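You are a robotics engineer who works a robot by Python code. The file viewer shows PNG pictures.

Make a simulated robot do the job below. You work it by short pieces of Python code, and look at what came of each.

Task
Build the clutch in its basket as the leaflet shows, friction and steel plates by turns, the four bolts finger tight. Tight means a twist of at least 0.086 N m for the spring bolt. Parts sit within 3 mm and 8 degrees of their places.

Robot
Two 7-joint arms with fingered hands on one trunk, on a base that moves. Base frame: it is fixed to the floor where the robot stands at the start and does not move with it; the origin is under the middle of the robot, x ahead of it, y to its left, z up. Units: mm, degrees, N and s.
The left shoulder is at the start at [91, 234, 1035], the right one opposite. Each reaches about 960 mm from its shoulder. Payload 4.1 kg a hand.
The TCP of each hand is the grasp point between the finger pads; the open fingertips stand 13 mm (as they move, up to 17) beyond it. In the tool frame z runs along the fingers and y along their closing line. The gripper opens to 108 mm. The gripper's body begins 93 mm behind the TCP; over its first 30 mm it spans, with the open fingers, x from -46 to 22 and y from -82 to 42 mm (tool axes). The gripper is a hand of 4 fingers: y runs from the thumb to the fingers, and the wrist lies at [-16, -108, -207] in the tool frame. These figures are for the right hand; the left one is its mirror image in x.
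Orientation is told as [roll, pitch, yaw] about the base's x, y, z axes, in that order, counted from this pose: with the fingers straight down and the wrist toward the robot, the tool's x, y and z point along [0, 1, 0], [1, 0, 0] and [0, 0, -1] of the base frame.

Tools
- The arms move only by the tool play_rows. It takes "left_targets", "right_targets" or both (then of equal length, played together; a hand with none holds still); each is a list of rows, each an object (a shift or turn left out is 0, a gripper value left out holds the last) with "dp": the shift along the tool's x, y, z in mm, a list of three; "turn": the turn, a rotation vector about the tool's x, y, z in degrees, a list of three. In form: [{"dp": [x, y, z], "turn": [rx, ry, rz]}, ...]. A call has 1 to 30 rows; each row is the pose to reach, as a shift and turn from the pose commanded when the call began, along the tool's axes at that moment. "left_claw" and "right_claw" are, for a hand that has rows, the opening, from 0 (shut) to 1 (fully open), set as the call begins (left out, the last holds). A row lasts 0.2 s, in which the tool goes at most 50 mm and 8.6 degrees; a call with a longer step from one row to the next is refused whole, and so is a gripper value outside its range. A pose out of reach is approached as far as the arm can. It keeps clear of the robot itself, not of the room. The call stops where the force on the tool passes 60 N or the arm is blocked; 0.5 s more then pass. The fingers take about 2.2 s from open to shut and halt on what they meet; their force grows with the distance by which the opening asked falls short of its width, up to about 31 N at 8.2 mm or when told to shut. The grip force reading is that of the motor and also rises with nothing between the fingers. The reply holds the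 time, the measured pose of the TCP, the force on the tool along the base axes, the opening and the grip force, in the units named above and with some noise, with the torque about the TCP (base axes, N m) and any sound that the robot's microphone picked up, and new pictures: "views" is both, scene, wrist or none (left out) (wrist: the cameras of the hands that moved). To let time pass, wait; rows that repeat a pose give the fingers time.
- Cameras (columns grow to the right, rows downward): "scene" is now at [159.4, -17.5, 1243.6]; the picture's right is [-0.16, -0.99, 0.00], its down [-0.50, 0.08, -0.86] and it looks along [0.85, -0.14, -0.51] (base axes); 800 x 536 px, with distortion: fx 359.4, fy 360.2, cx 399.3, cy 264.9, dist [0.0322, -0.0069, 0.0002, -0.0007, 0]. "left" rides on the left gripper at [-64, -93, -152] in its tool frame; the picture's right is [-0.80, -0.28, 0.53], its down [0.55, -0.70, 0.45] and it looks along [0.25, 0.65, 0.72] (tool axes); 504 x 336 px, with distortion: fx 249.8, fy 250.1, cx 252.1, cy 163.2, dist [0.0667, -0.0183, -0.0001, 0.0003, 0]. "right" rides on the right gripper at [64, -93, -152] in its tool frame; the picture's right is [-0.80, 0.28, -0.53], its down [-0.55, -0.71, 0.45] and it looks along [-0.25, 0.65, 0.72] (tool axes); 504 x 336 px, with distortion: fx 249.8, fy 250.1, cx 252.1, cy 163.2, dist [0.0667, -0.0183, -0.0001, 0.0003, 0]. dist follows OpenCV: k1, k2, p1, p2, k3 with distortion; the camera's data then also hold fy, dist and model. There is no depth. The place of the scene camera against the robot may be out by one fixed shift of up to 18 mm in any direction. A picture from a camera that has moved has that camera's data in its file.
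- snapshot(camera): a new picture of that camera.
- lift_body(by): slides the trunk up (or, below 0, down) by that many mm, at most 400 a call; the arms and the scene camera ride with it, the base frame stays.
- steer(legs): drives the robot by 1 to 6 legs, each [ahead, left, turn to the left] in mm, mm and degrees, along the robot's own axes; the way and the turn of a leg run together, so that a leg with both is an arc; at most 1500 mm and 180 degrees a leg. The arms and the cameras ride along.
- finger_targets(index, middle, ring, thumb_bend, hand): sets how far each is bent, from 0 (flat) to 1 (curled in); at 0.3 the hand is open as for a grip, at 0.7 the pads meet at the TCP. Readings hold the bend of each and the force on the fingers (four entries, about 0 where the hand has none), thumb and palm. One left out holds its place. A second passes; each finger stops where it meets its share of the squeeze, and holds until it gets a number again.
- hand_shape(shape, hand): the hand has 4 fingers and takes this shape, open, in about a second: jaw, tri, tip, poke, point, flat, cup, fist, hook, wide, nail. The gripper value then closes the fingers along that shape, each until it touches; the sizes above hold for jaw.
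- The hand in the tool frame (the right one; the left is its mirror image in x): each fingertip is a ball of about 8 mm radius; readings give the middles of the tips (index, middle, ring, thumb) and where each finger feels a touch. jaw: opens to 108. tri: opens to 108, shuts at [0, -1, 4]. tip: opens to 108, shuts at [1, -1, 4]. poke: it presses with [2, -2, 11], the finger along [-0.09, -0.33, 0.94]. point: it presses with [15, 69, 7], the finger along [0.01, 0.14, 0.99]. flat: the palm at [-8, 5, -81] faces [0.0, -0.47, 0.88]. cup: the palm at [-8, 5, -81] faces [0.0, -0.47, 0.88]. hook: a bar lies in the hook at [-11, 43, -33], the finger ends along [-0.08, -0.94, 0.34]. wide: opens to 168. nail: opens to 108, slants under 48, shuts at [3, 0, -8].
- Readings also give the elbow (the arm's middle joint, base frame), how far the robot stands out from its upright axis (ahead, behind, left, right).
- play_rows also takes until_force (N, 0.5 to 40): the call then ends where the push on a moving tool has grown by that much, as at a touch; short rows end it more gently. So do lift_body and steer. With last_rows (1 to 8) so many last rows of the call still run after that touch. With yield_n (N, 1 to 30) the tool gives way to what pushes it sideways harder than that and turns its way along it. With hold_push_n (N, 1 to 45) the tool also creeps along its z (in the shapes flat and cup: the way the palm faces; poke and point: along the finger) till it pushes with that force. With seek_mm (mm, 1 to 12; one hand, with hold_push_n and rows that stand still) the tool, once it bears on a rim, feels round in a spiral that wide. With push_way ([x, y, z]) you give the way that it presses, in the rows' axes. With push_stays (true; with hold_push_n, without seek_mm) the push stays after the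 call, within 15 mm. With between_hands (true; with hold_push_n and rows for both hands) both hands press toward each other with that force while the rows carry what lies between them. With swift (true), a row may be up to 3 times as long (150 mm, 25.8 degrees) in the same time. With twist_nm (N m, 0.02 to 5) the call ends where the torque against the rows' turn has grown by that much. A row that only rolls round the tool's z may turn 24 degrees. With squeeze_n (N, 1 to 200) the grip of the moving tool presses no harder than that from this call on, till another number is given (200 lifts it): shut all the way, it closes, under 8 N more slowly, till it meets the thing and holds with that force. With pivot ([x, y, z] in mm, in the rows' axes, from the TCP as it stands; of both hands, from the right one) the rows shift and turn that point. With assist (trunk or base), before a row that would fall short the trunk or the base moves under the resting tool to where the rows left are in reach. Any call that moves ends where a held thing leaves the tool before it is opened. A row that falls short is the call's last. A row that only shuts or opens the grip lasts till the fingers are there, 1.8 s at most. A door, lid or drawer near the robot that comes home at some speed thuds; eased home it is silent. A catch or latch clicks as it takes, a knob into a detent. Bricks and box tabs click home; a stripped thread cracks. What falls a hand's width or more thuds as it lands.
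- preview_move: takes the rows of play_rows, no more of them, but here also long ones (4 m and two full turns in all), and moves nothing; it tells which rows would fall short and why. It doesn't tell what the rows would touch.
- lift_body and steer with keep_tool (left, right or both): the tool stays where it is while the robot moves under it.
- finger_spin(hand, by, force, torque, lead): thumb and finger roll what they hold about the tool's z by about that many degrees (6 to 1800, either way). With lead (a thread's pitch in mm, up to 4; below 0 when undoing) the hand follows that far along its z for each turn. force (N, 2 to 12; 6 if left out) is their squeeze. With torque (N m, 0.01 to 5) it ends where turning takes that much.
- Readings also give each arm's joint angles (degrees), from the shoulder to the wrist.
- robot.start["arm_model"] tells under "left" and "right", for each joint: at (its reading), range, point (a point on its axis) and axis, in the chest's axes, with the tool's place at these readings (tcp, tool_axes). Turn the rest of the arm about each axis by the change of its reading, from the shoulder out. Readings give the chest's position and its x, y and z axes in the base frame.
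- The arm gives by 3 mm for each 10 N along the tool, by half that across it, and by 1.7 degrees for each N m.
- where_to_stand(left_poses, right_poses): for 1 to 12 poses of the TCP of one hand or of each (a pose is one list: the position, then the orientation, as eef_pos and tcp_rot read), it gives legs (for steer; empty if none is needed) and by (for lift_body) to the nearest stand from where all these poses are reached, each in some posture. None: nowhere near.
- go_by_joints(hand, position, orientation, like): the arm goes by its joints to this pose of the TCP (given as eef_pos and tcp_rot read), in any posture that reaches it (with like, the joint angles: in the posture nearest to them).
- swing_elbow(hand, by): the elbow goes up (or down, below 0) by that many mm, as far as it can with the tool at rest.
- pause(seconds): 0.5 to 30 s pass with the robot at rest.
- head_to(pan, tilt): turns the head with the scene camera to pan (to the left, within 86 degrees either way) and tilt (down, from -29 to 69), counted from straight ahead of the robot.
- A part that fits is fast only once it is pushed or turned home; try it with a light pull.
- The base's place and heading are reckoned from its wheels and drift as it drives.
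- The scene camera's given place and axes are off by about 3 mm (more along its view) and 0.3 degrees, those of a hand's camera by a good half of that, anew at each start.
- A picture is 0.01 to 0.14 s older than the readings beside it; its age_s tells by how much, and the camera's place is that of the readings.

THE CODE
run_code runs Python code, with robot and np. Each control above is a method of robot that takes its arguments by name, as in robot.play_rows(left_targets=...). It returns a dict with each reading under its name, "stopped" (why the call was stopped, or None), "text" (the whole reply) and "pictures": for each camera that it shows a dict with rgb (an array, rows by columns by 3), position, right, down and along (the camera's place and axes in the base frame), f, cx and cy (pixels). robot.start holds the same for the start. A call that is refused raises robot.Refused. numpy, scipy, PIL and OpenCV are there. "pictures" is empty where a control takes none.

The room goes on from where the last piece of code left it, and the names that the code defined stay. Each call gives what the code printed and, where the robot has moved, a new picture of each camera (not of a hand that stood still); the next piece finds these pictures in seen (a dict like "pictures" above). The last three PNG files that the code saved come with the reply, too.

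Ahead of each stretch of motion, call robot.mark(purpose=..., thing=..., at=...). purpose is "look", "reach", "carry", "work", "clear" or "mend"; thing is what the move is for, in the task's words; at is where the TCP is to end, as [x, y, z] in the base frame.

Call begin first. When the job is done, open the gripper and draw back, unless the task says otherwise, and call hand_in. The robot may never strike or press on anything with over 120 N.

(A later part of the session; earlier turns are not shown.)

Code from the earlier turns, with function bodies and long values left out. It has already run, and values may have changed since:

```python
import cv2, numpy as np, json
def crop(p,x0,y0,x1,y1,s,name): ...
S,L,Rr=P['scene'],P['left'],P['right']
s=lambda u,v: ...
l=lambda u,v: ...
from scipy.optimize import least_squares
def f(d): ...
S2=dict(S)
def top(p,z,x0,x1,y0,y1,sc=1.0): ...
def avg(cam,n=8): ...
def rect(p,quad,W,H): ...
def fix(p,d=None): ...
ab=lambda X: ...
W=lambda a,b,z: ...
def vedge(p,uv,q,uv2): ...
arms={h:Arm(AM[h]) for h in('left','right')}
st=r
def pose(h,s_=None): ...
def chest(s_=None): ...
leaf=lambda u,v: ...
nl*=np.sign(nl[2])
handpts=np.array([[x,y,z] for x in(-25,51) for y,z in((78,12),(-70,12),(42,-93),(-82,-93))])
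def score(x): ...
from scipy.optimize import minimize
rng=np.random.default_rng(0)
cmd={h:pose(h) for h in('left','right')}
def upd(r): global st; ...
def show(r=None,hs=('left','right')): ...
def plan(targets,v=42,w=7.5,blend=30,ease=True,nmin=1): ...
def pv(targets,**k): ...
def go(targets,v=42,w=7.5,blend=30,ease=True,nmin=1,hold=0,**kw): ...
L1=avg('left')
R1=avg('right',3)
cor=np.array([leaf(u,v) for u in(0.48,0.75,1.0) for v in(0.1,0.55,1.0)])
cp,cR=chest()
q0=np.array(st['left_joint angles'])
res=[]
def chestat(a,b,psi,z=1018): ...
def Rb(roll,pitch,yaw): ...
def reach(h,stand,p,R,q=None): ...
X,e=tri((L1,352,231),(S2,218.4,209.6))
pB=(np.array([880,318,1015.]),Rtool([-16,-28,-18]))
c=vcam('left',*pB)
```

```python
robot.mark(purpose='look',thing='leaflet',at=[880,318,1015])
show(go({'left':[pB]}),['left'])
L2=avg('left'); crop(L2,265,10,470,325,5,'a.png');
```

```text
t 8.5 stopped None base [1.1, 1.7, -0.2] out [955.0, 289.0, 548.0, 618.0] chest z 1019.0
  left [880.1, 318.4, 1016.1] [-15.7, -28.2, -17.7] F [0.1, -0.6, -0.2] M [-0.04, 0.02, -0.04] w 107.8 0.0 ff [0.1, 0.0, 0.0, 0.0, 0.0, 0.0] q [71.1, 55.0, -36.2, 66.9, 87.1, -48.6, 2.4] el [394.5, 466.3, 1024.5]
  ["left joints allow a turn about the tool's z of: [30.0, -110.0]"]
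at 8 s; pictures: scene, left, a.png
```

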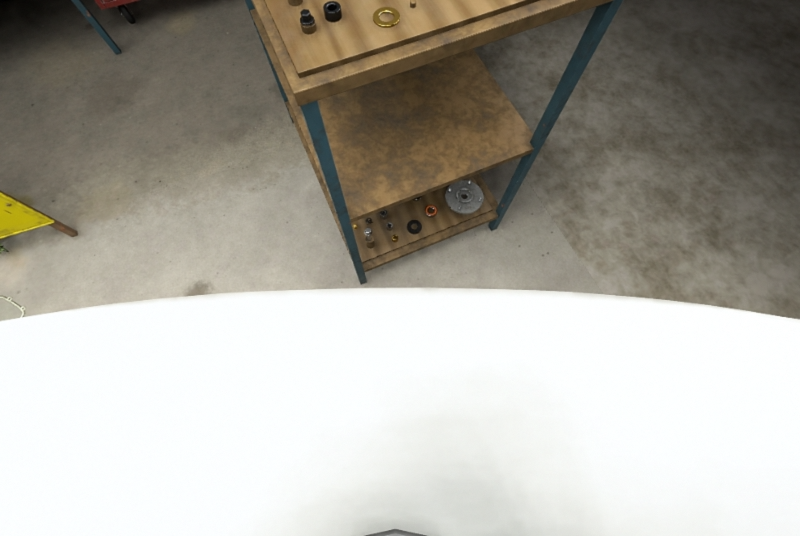

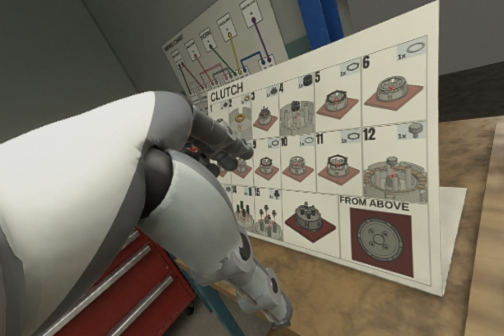

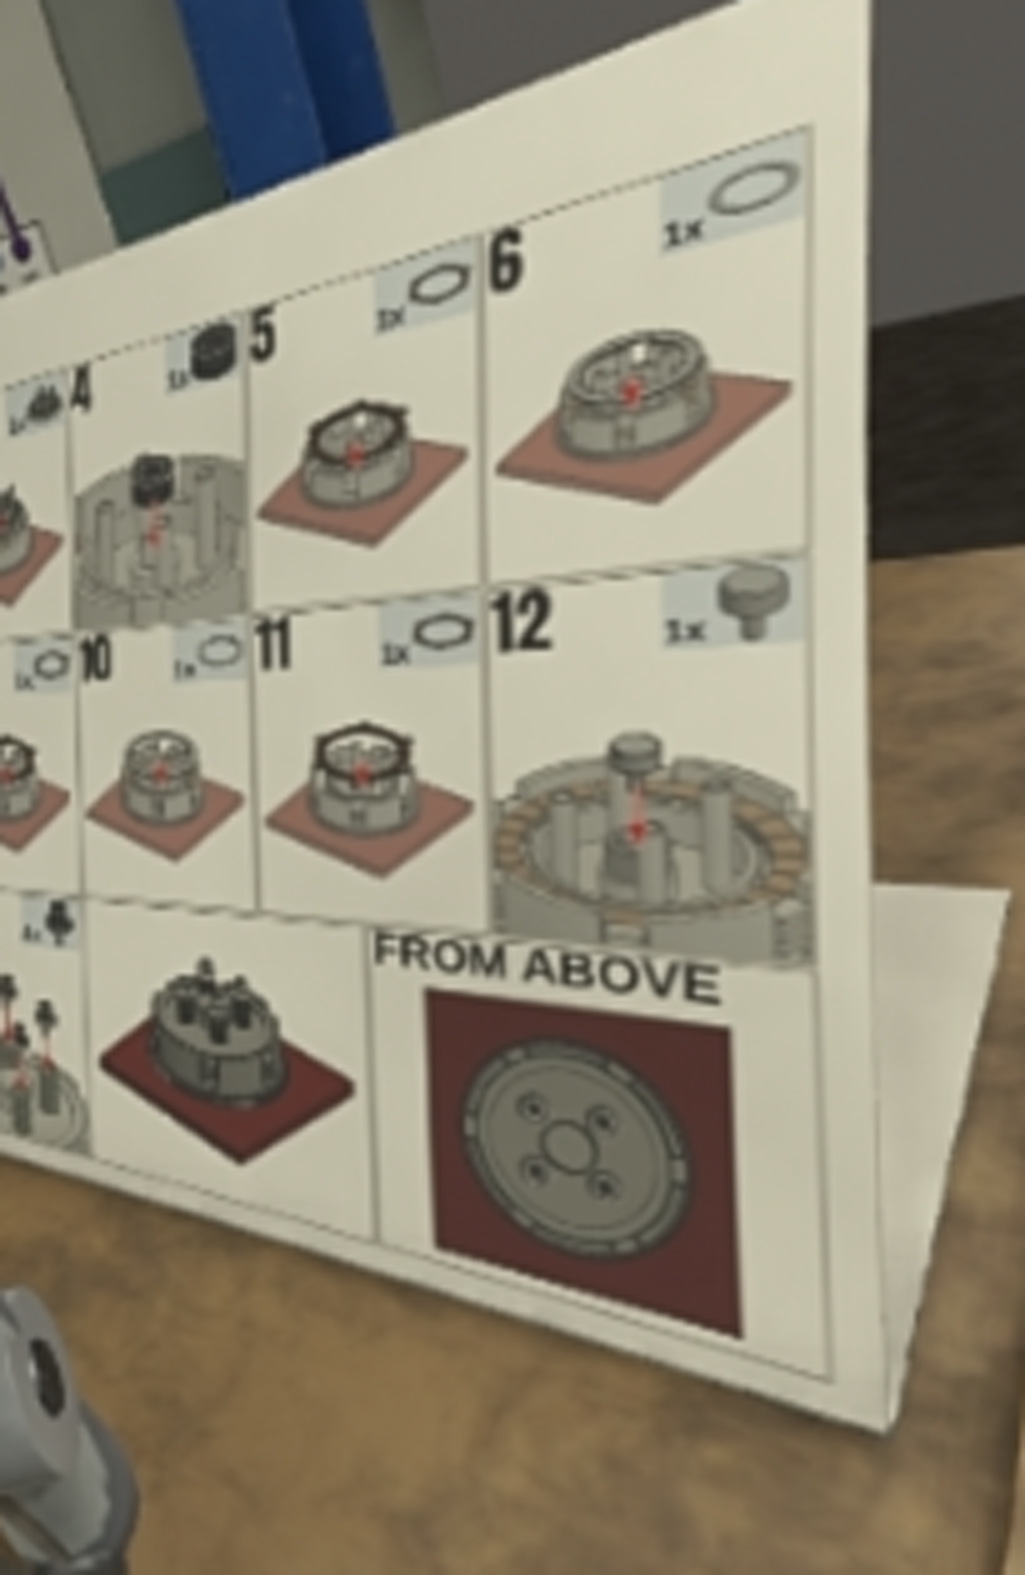

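```python
robot.mark(purpose='clear',thing='leaflet',at=[540,215,1050])
go({'left':[(np.array([540,215,1050.]),Rtool([0,0,-15]))]})
robot.mark(purpose='reach',thing='washer',at=[615,16,1000])
upd(robot.head_to(pan=-33,tilt=36))
r=upd(robot.steer(legs=[[165,-293,43.7]])); show(r)
cmd={h:pose(h) for h in cmd}
S3=avg('scene'); crop(S3,200,100,600,440,3,'a.png');
```

```text
t 15.4 stopped None base [259.4, -202.6, 44.8] out [624.0, 289.0, 616.0, 619.0] chest z 1019.8
  left [488.3, 329.6, 1050.2] [0.2, -0.1, 29.7] F [-0.3, 0.2, -0.6] M [0.03, -0.01, 0.02] w 107.8 0.0 ff [0.0, 0.1, 0.0, 0.0, 0.1, 0.0] q [79.2, 76.2, -38.9, 132.9, 86.6, -89.6, 61.0] el [90.4, 400.5, 1111.8]
  right [718.7, -45.6, 1059.9] [-0.1, 7.9, 59.6] F [0.3, -0.7, -0.2] M [0.0, -0.01, 0.02] w 107.7 0.1 ff [0.0, 0.0, 0.0, 0.0, 0.0, 0.1] q [83.7, 77.4, -35.2, 118.4, -81.5, 99.7, -131.5] el [849.9, -378.3, 1137.4]
at 15 s; pictures: scene, right, left, a.png
```

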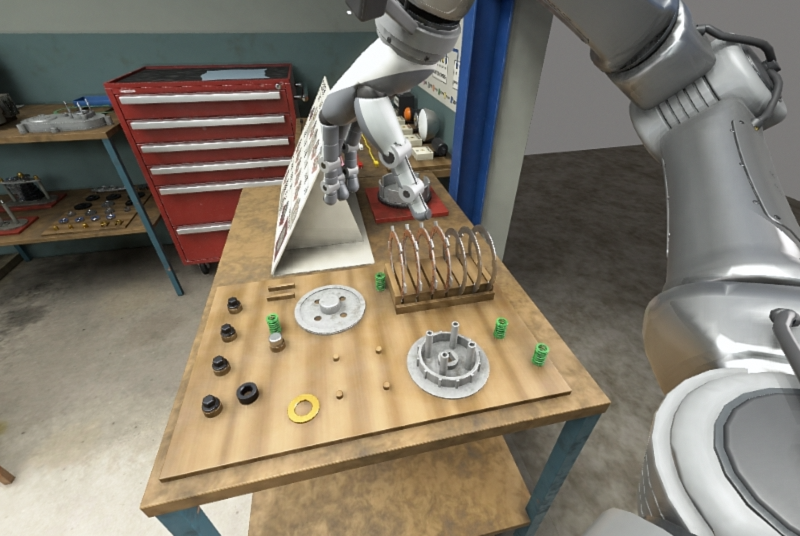

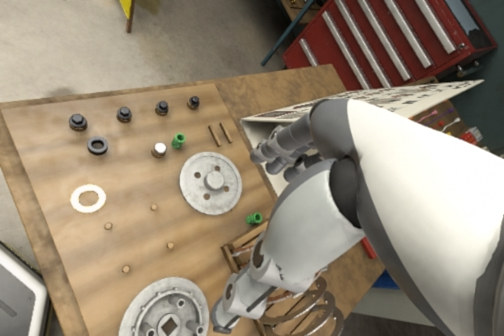

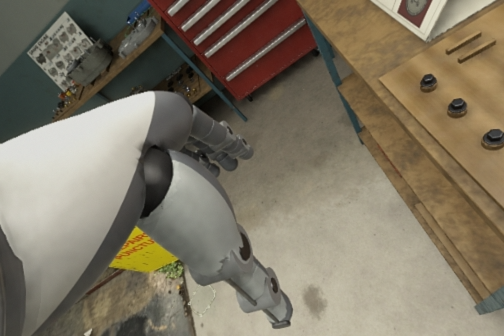

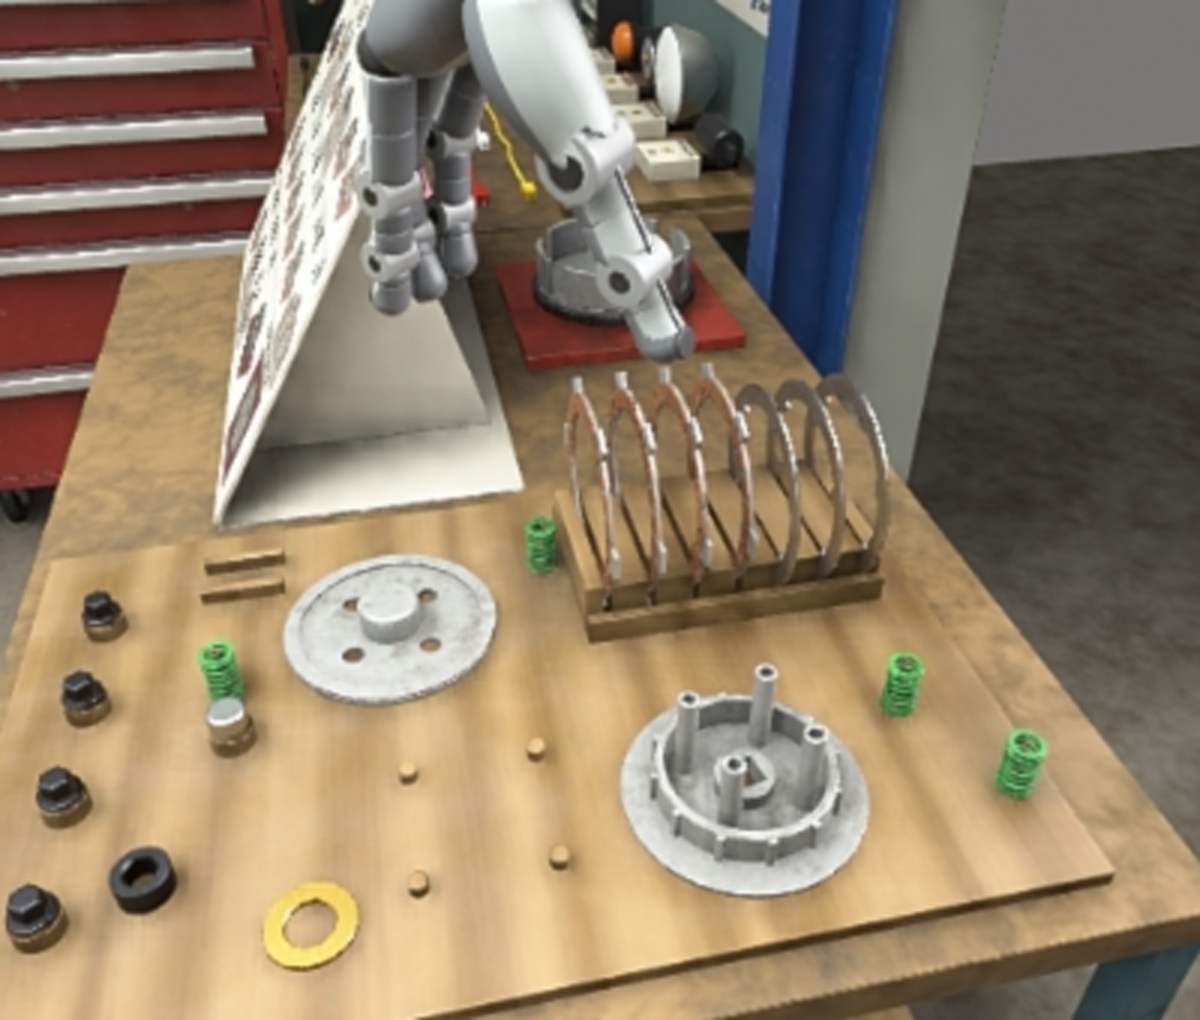

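```python
R3=avg('right'); L3=avg('left')
crop(R3,0,70,290,336,5,'a.png'); crop(S3,150,260,400,490,6,'b.png'); crop(S3,360,150,620,420,5,'c.png');
print({k:np.round(v,4).tolist() if hasattr(v,'shape') else v for k,v in S3.items() if k!='rgb'})
```

```text
{'position': [394.7, -143.7, 1235.5], 'right': [0.2042, -0.9789, 0.0019], 'down': [-0.5767, -0.1218, -0.8078], 'along': [0.791, 0.1638, -0.5894], 'f': 359.4, 'cx': 399.3, 'cy': 264.9, 'fy': 360.2, 'dist': [0.0322, -0.0069, 0.0002, -0.0007, 0.0], 'model': 'radial', 'age_s': 0.035}
at 15 s; pictures: a.png, b.png, c.png
```

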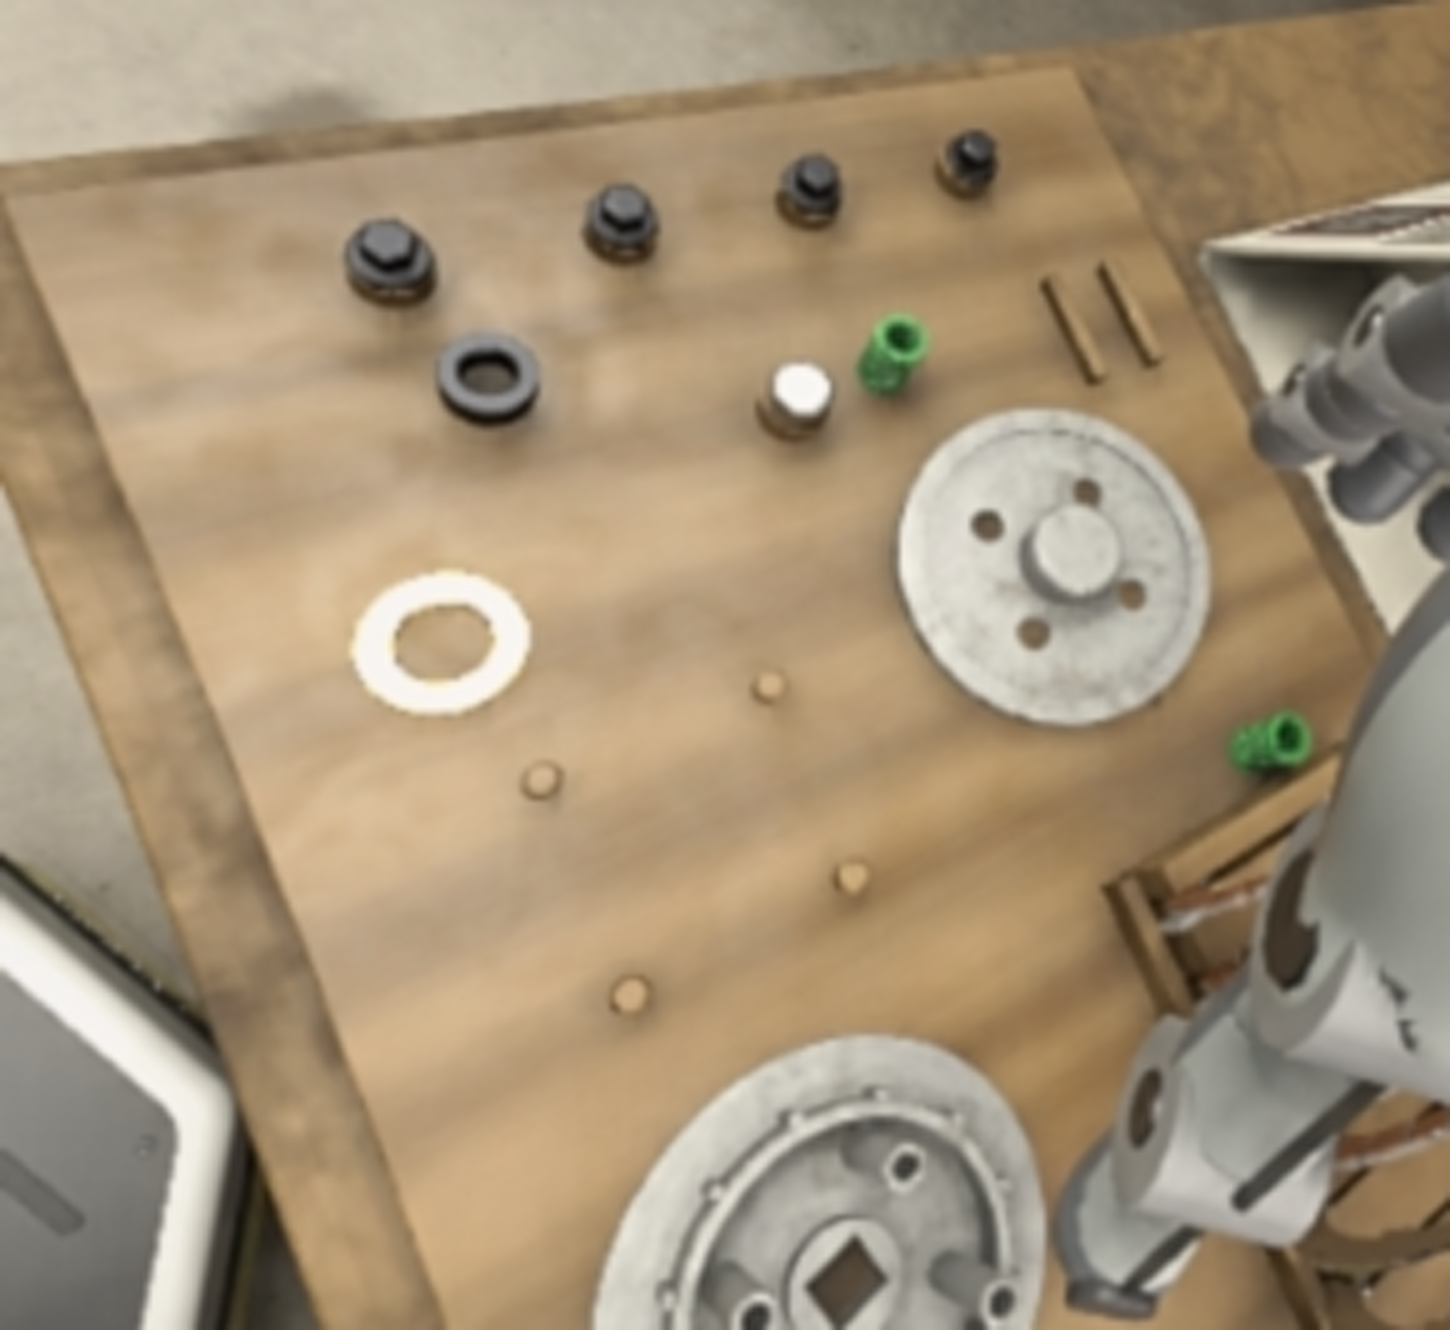

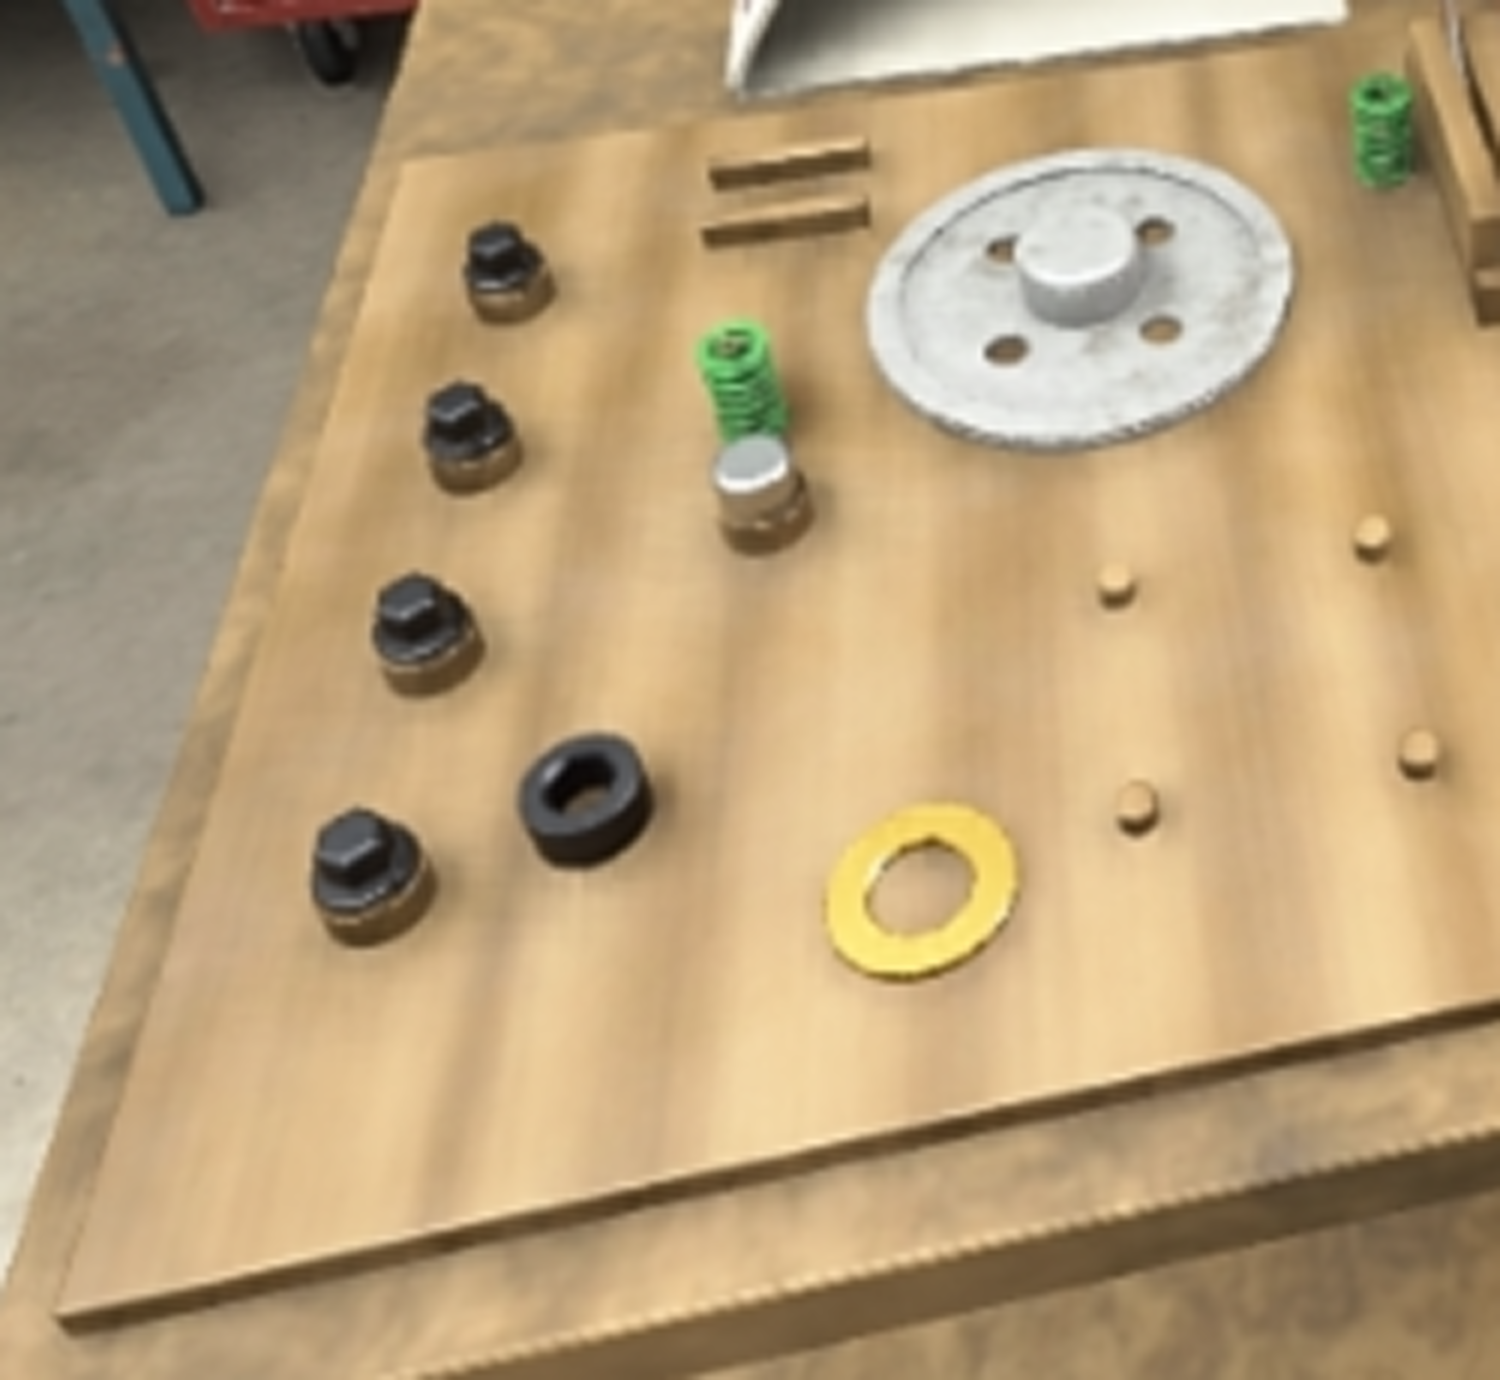

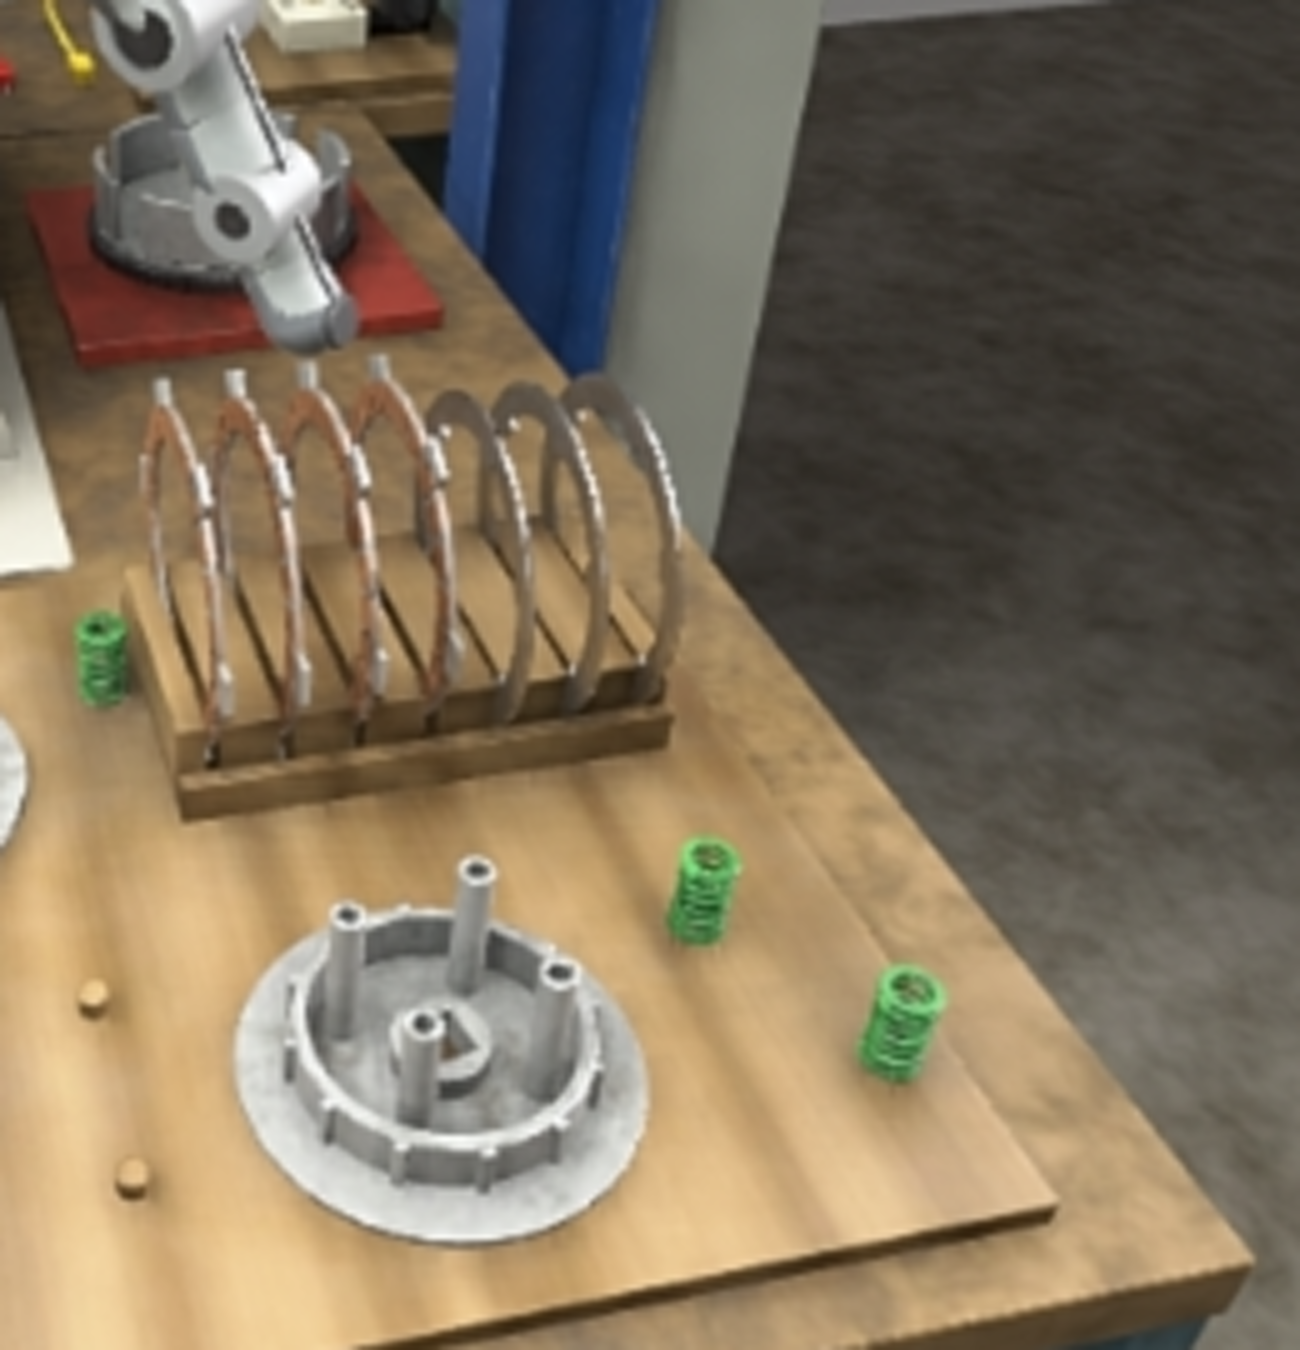

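```python
open('/workdir/ba.py','w').write('''
import numpy as np
from scipy.spatial.transform import Rotation as Rot
from scipy.optimize import least_squares
from h import *
def corr(p,e,shift=None,drift=None):
    q=dict(p);A=Rof(p);u,_,v=np.linalg.svd(A);A=u@v
    pos=np.array(p['position'],float)+A.T@e[:3]; A=(A.T@Rot.from_rotvec(np.radians(e[3:6])).as_matrix()).T
    if shift is not None: pos=pos+shift
    if drift is not None:
        Z=Rot.from_euler('z',drift[2],degrees=True).as_matrix();pos=Z@pos+np.r_[drift[:2],0];A=A@Z.T
    q['position']=pos;q['right'],q['down'],q['along']=A;return q
''')
from ba import *
VIEWS={}
def addview(name,p,cam,stand,cr,pts,sig=0.35,hd=None):
    v=VIEWS.setdefault(name,dict(p=p,cam=cam,stand=stand,pts={},hd=hd if hd is not None else (0 if stand==1 else 44.8)))
    for k,uv in pts.items(): v['pts'][k]=(np.array(un(*uv,*cr) if cr else uv),sig)
addview('R3',R3,'right',2,(0,70,5),dict(washer=(441,643),pA=(770,685),pB=(852,877),pC=(540,779),pD=(630,996),knob=(1075,548),hNL=(987,525),hFL=(1086,492),hNR=(1034,633),b1=(386,243),b2=(622,204),b3=(816,173),b4=(975,148),push=(801,388),nut=(488,377),sA=(900,338),sB=(1287,735),P1=(905,1166),P2=(1001,1303),P4=(757,1316),cFL=(1072,67),cNL=(5,197)))
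addview('S3',S3,'scene',2,(150,260,6),dict(washer=(922,888),pA=(1115,577),pB=(1373,531),pC=(1136,799),pD=(1418,746),knob=(1075,247),hNL=(1006,349),hNR=(1161,329),hFR=(1153,231),b1=(352,838),b2=(408,598),b3=(454,400),b4=(492,239),push=(751,464),nut=(584,782),sA=(733,345),sB=(1380,93),cFL=(407,163),cNL=(57,1314)))
addview('S3',S3,'scene',2,(360,150,5),dict(P1=(347,915),P2=(477,869),P3=(561,971),P4=(423,1023),sC=(710,857),sD=(913,987),cNR=(1057,1205),redNL=(82,350),redNR=(441,310)))
addview('S',S,'scene',1,(200,100,4),dict(washer=(537,953),knob=(476,708),pA=(563,827),pB=(678,784),pC=(624,899),pD=(741,851),sB=(598,612),sA=(325,770),P1=(821,691),P2=(877,662),P3=(938,691),P4=(880,722),sC=(982,650),sD=(1100,680),b1=(255,982),b2=(213,899),b3=(179,824),b4=(148,760),push=(360,813),nut=(349,948),cNL=(203,1197),cNR=(1190,763),cFL=(45,755),redNL=(491,490)),0.5)
addview('L',L,'left',1,(150,0,4),dict(washer=(1237,713),knob=(822,424),pA=(1084,520),pB=(1191,386),pC=(1292,585),sB=(874,228),sA=(748,598),push=(834,632),nut=(987,815),b1=(936,922),b2=(775,817),b3=(650,735),b4=(547,668),hNL=(836,497),hFL=(761,466),hNR=(901,422),cFL=(425,687)),0.5)
addview('Rr',Rr,'right',1,(0,0,5),dict(knob=(410,262),pA=(329,512),pB=(554,576),pC=(264,670),pD=(511,725),sB=(716,284),sA=(34,163),P1=(785,623),P2=(904,639),P3=(920,736),P4=(796,728),sC=(1080,705),sD=(1153,849),cNR=(1157,1000),hNL=(319,303),hNR=(461,357),hFR=(492,283),redNL=(838,35),redNR=(1148,188)),0.4)
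CAL=dict(right=np.zeros(6),left=np.zeros(6),scene=np.zeros(6),shift=np.zeros(3),drift=np.zeros(3)); PT={}
def camv(v,C=None):
    C=C or CAL; sh=Rot.from_euler('z',v['hd'],degrees=True).apply(C['shift']) if v['cam']=='scene' else None
    return corr(v['p'],C[v['cam']],sh,C['drift'] if v['stand']==1 else None)
def cam(p,c): return camv(dict(p=p,cam=c,stand=2,hd=st['robot x, y, heading'][2]))
def runba(verbose=True):
    names=[k for k in sorted({k for v in VIEWS.values() for k in v['pts']}) if sum(k in v['pts'] for v in VIEWS.values())>1]
    X0=[tri(*[(camv(v),*v['pts'][k][0]) for v in VIEWS.values() if k in v['pts']])[0] for k in names]
    vn=list(VIEWS)
    def unp(x): return dict(right=x[:6],left=x[6:12],scene=x[12:18],shift=x[18:21],drift=x[21:24]),x[24:24+6*len(vn)].reshape(-1,6),x[24+6*len(vn):].reshape(-1,3)
    idx={n:[i for i,k in enumerate(names) if k in VIEWS[n]['pts']] for n in vn}
    UV={n:np.array([VIEWS[n]['pts'][names[i]][0] for i in idx[n]]) for n in vn}; SG={n:np.array([VIEWS[n]['pts'][names[i]][1] for i in idx[n]])[:,None] for n in vn}
    def f(x,det=False):
        C,E,X=unp(x);o=[];D={}
        for j,n in enumerate(vn):
            if not idx[n]: continue
            d=proj(corr(camv(VIEWS[n],C),E[j]),X[idx[n]])-UV[n];D[n]=d;o.append((d/SG[n]).ravel())
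        if det: return D
        sh=np.array([1.2,1.2,2,.13,.13,.13])
        return np.concatenate(o+[C['right']/sh,C['left']/sh,C['scene']/sh/1.8,C['shift']/9,C['drift']/[10,10,1.5],(E/[.2,.2,.2,.04,.04,.04]).ravel()])
    x0=np.r_[CAL['right'],CAL['left'],CAL['scene'],CAL['shift'],CAL['drift'],np.zeros(6*len(vn)),np.ravel(X0)]
    so=least_squares(f,x0,loss='soft_l1',f_scale=2.,x_scale='jac'); C,E,X=unp(so.x); CAL.update(C); PT.update(dict(zip(names,X)))
    cov=np.sqrt(np.diag(np.linalg.inv(so.jac.T@so.jac)))
    if verbose:
        for k in C: print(k,np.round(C[k],2).tolist())
        print('sd right',np.round(cov[:6],2).tolist(),'left',np.round(cov[6:12],2).tolist())
        for n,d in f(so.x,True).items(): print(n,'rms',round(float(np.sqrt((d**2).mean())),2),[(names[i],np.round(e,1).tolist()) for i,e in zip(idx[n],d) if np.abs(e).max()>1.0])
    return dict(zip(names,cov[24+6*len(vn):].reshape(-1,3)))
sd=runba()
e_=PT['cNL']-PT['cNR']; th=np.arctan2(e_[1],e_[0])-np.pi/2; e2=PT['b4']-PT['b1']; print(np.degrees(th),np.degrees(np.arctan2(e2[1],e2[0])))
for k in PT: print(k,PT[k],ab(PT[k]),sd[k])
```

```text
right [0.88, -0.88, -0.63, 0.0, 0.06, 0.05]
left [0.68, 1.76, -0.22, -0.14, 0.01, 0.08]
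scene [0.8, 3.03, -14.0, 0.3, 0.15, 0.27]
shift [-0.97, 2.34, -13.1]
drift [-6.4, -0.73, 0.42]
sd right [1.19, 1.15, 1.44, 0.1, 0.11, 0.1] left [1.19, 1.31, 1.6, 0.13, 0.12, 0.11]
R3 rms 0.19 []
S3 rms 0.15 []
S rms 0.32 []
L rms 0.27 []
Rr rms 0.29 [('redNR', [0.1, 1.2])]
24.087552802883643 23.96228492880207
P1 [ 718.3 -117.5  873.1] [122.3 325.2 873.1] [1.8 1.4 3. ]
P2 [ 741.6 -150.2  873.5] [130.7 364.4 873.5] [2.  1.6 3.1]
P3 [ 710.  -173.9  873. ] [ 92.2 373.6 873. ] [2.7 1.6 3.7]
P4 [ 686.3 -140.8  872.6] [ 83.7 333.7 872.6] [1.6 1.5 3. ]
b1 [586.5 127.8 846.3] [ 99.2  47.6 846.3] [1.4 1.6 3. ]
b2 [641.1 152.4 846.8] [159.1  46.9 846.8] [1.5 1.7 3.1]
b3 [695.9 176.4 848. ] [219.   46.7 848. ] [1.8 1.9 3.1]
b4 [750.5 200.7 848.2] [278.8  46.2 848.2] [2.1 2.1 3.2]
cFL [799.6 265.8 825.2] [349.7   6.1 825.2] [2.5 2.6 3.5]
cNL [506.7 136.5 822.9] [ 29.5   7.9 822.9] [1.3 1.7 3.2]
cNR [ 704.7 -306.4  820.5] [ 34.5 493.  820.5] [3.  2.6 4.6]
hFL [792.9  77.4 830.8] [268.4 176.1 830.8] [2.4 1.5 3.6]
hFR [807.7  40.  830.1] [267.1 216.3 830.1] [6.  3.1 6.4]
hNL [757.   63.  828.9] [229.8 175.  828.9] [2.1 1.4 3.3]
hNR [771.7  25.6 829.3] [228.3 215.2 829.3] [2.2 1.3 3.3]
knob [781.7  51.3 844.3] [247.8 195.6 844.3] [2.2 1.4 3.2]
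nut [612.1  95.8 836.5] [110.   87.2 836.5] [1.4 1.5 3.1]
pA [689.7   8.6 830.2] [146.3 198.1 830.2] [1.7 1.3 3.2]
pB [714.2 -47.  830.5] [146.7 258.8 830.5] [1.8 1.3 3.2]
pC [634.3 -15.9 830.1] [ 85.7 198.5 830.1] [1.4 1.2 3.1]
pD [659.1 -71.3 829.5] [ 86.5 259.1 829.5] [1.6 1.3 3.2]
push [693.   98.4 845.9] [185.2 117.1 845.9] [1.7 1.5 3.1]
redNL [1069.    48.3  837.6] [510.  312.9 837.6] [7.2 2.4 4.8]
redNR [1165.6 -103.9  825.4] [537.9 491.  825.4] [29.2  2.8 15.9]
sA [721.5 116.2 854. ] [218.5 112.1 854. ] [1.9 1.6 3.1]
sB [850.6 -15.1 855.1] [284.4 284.  855.1] [2.7 1.3 3.2]
sC [ 784.  -217.1  850.3] [142.8 442.6 850.3] [3.8 2.  4.3]
sD [ 744.8 -269.6  849.7] [ 85.9 475.2 849.7] [3.5 2.4 4.4]
washer [608.5  21.1 827. ] [ 76.9 154.3 827. ] [1.4 1.3 3.2]
at 15 s; pictures: none, as the robot has not moved
```

```python
TH=24.0; th=np.radians(TH); ea=np.array([np.cos(th),np.sin(th),0]); eb=np.array([np.sin(th),-np.cos(th),0])
def Rb(roll,pitch,yaw): return Rot.from_euler('z',TH,degrees=True).as_matrix()@Rtool([roll,pitch,yaw])
Z=np.array([0,0,1.])
def ikn(h,p,R,q=None):
    c,Rc=chest(); q,e,ps=arms[h].ik(Rc.T@(p-c),Rc.T@R,st[h+'_joint angles'] if q is None else q,ns=0.02); return q,round(e),ab(Rc@ps[3]+c)
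wp=np.r_[PT['washer'][:2],880]
for y in(0,10,20): print(ikn('right',wp-50*Z,Rb(0,0,y)))
robot.mark(purpose='reach',thing='washer',at=[608,21,830])
r=upd(robot.hand_shape(shape='nail',hand='right')); print(r['right_fingertips'],r['right_bend'],r['right_grip_width'])
T={'right':[(wp,Rb(0,0,5))]}
r=pv(T)
show(go(T,right_claw=0.44),['right']); print(st['right_fingertips'],st['right_bend'])
R4=avg('right'); S4=avg('scene'); crop(R4,0,0,504,336,3,'a.png'); crop(S4,200,100,600,440,3,'b.png');
```

```text
(array([ 100.9,   43. ,  -84.7,  136.4, -108.9,   99.7,  -45.7]), 0, array([ 197.5,  380.6, 1153.4]))
(array([  96.9,   46.2,  -80.4,  139.1, -113.4,   98.3,  -56.7]), 0, array([ 202.8,  407.4, 1135.6]))
(array([  92.4,   49.9,  -75.9,  141.2, -116.8,   95.4,  -68.7]), 0, array([ 205.3,  437.9, 1116.5]))
[[0.9, 56.9, 3.9], [-9.6, -3.7, -46.6], [-26.3, -8.0, -55.0], [-6.6, -61.0, 2.3]] [0.32, 0.91, 0.92, 0.31] 103.7
8 every row is in reach
right fingertips at the last pose, as now bent (base frame): [[658.0, 49.0, 875.0], [610.0, 10.0, 926.0], [614.0, -6.0, 935.0], [558.0, -14.0, 878.0]]
t 18.4 stopped None base [259.3, -202.6, 44.8] out [623.0, 289.0, 617.0, 436.0] chest z 1019.8
  right [607.3, 21.3, 880.8] [0.0, 0.1, 29.0] F [0.2, 0.4, -0.5] M [0.02, -0.01, -0.01] w 48.3 0.0 ff [0.0, 0.1, 0.0, 0.1, 0.1, 0.0] q [102.1, 47.7, -75.4, 137.4, -103.6, 101.5, -55.1] el [817.1, -166.9, 1169.9]
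  ["right joints allow a turn about the tool's z of: [270.0, -80.0]"]
[[-0.2, 30.0, -8.0], [-9.3, -3.9, -51.0], [-27.2, -8.2, -60.0], [-1.9, -32.1, -8.1]] [0.58, 0.93, 0.95, 0.28]
at 18 s; pictures: scene, right, a.png, b.png
```

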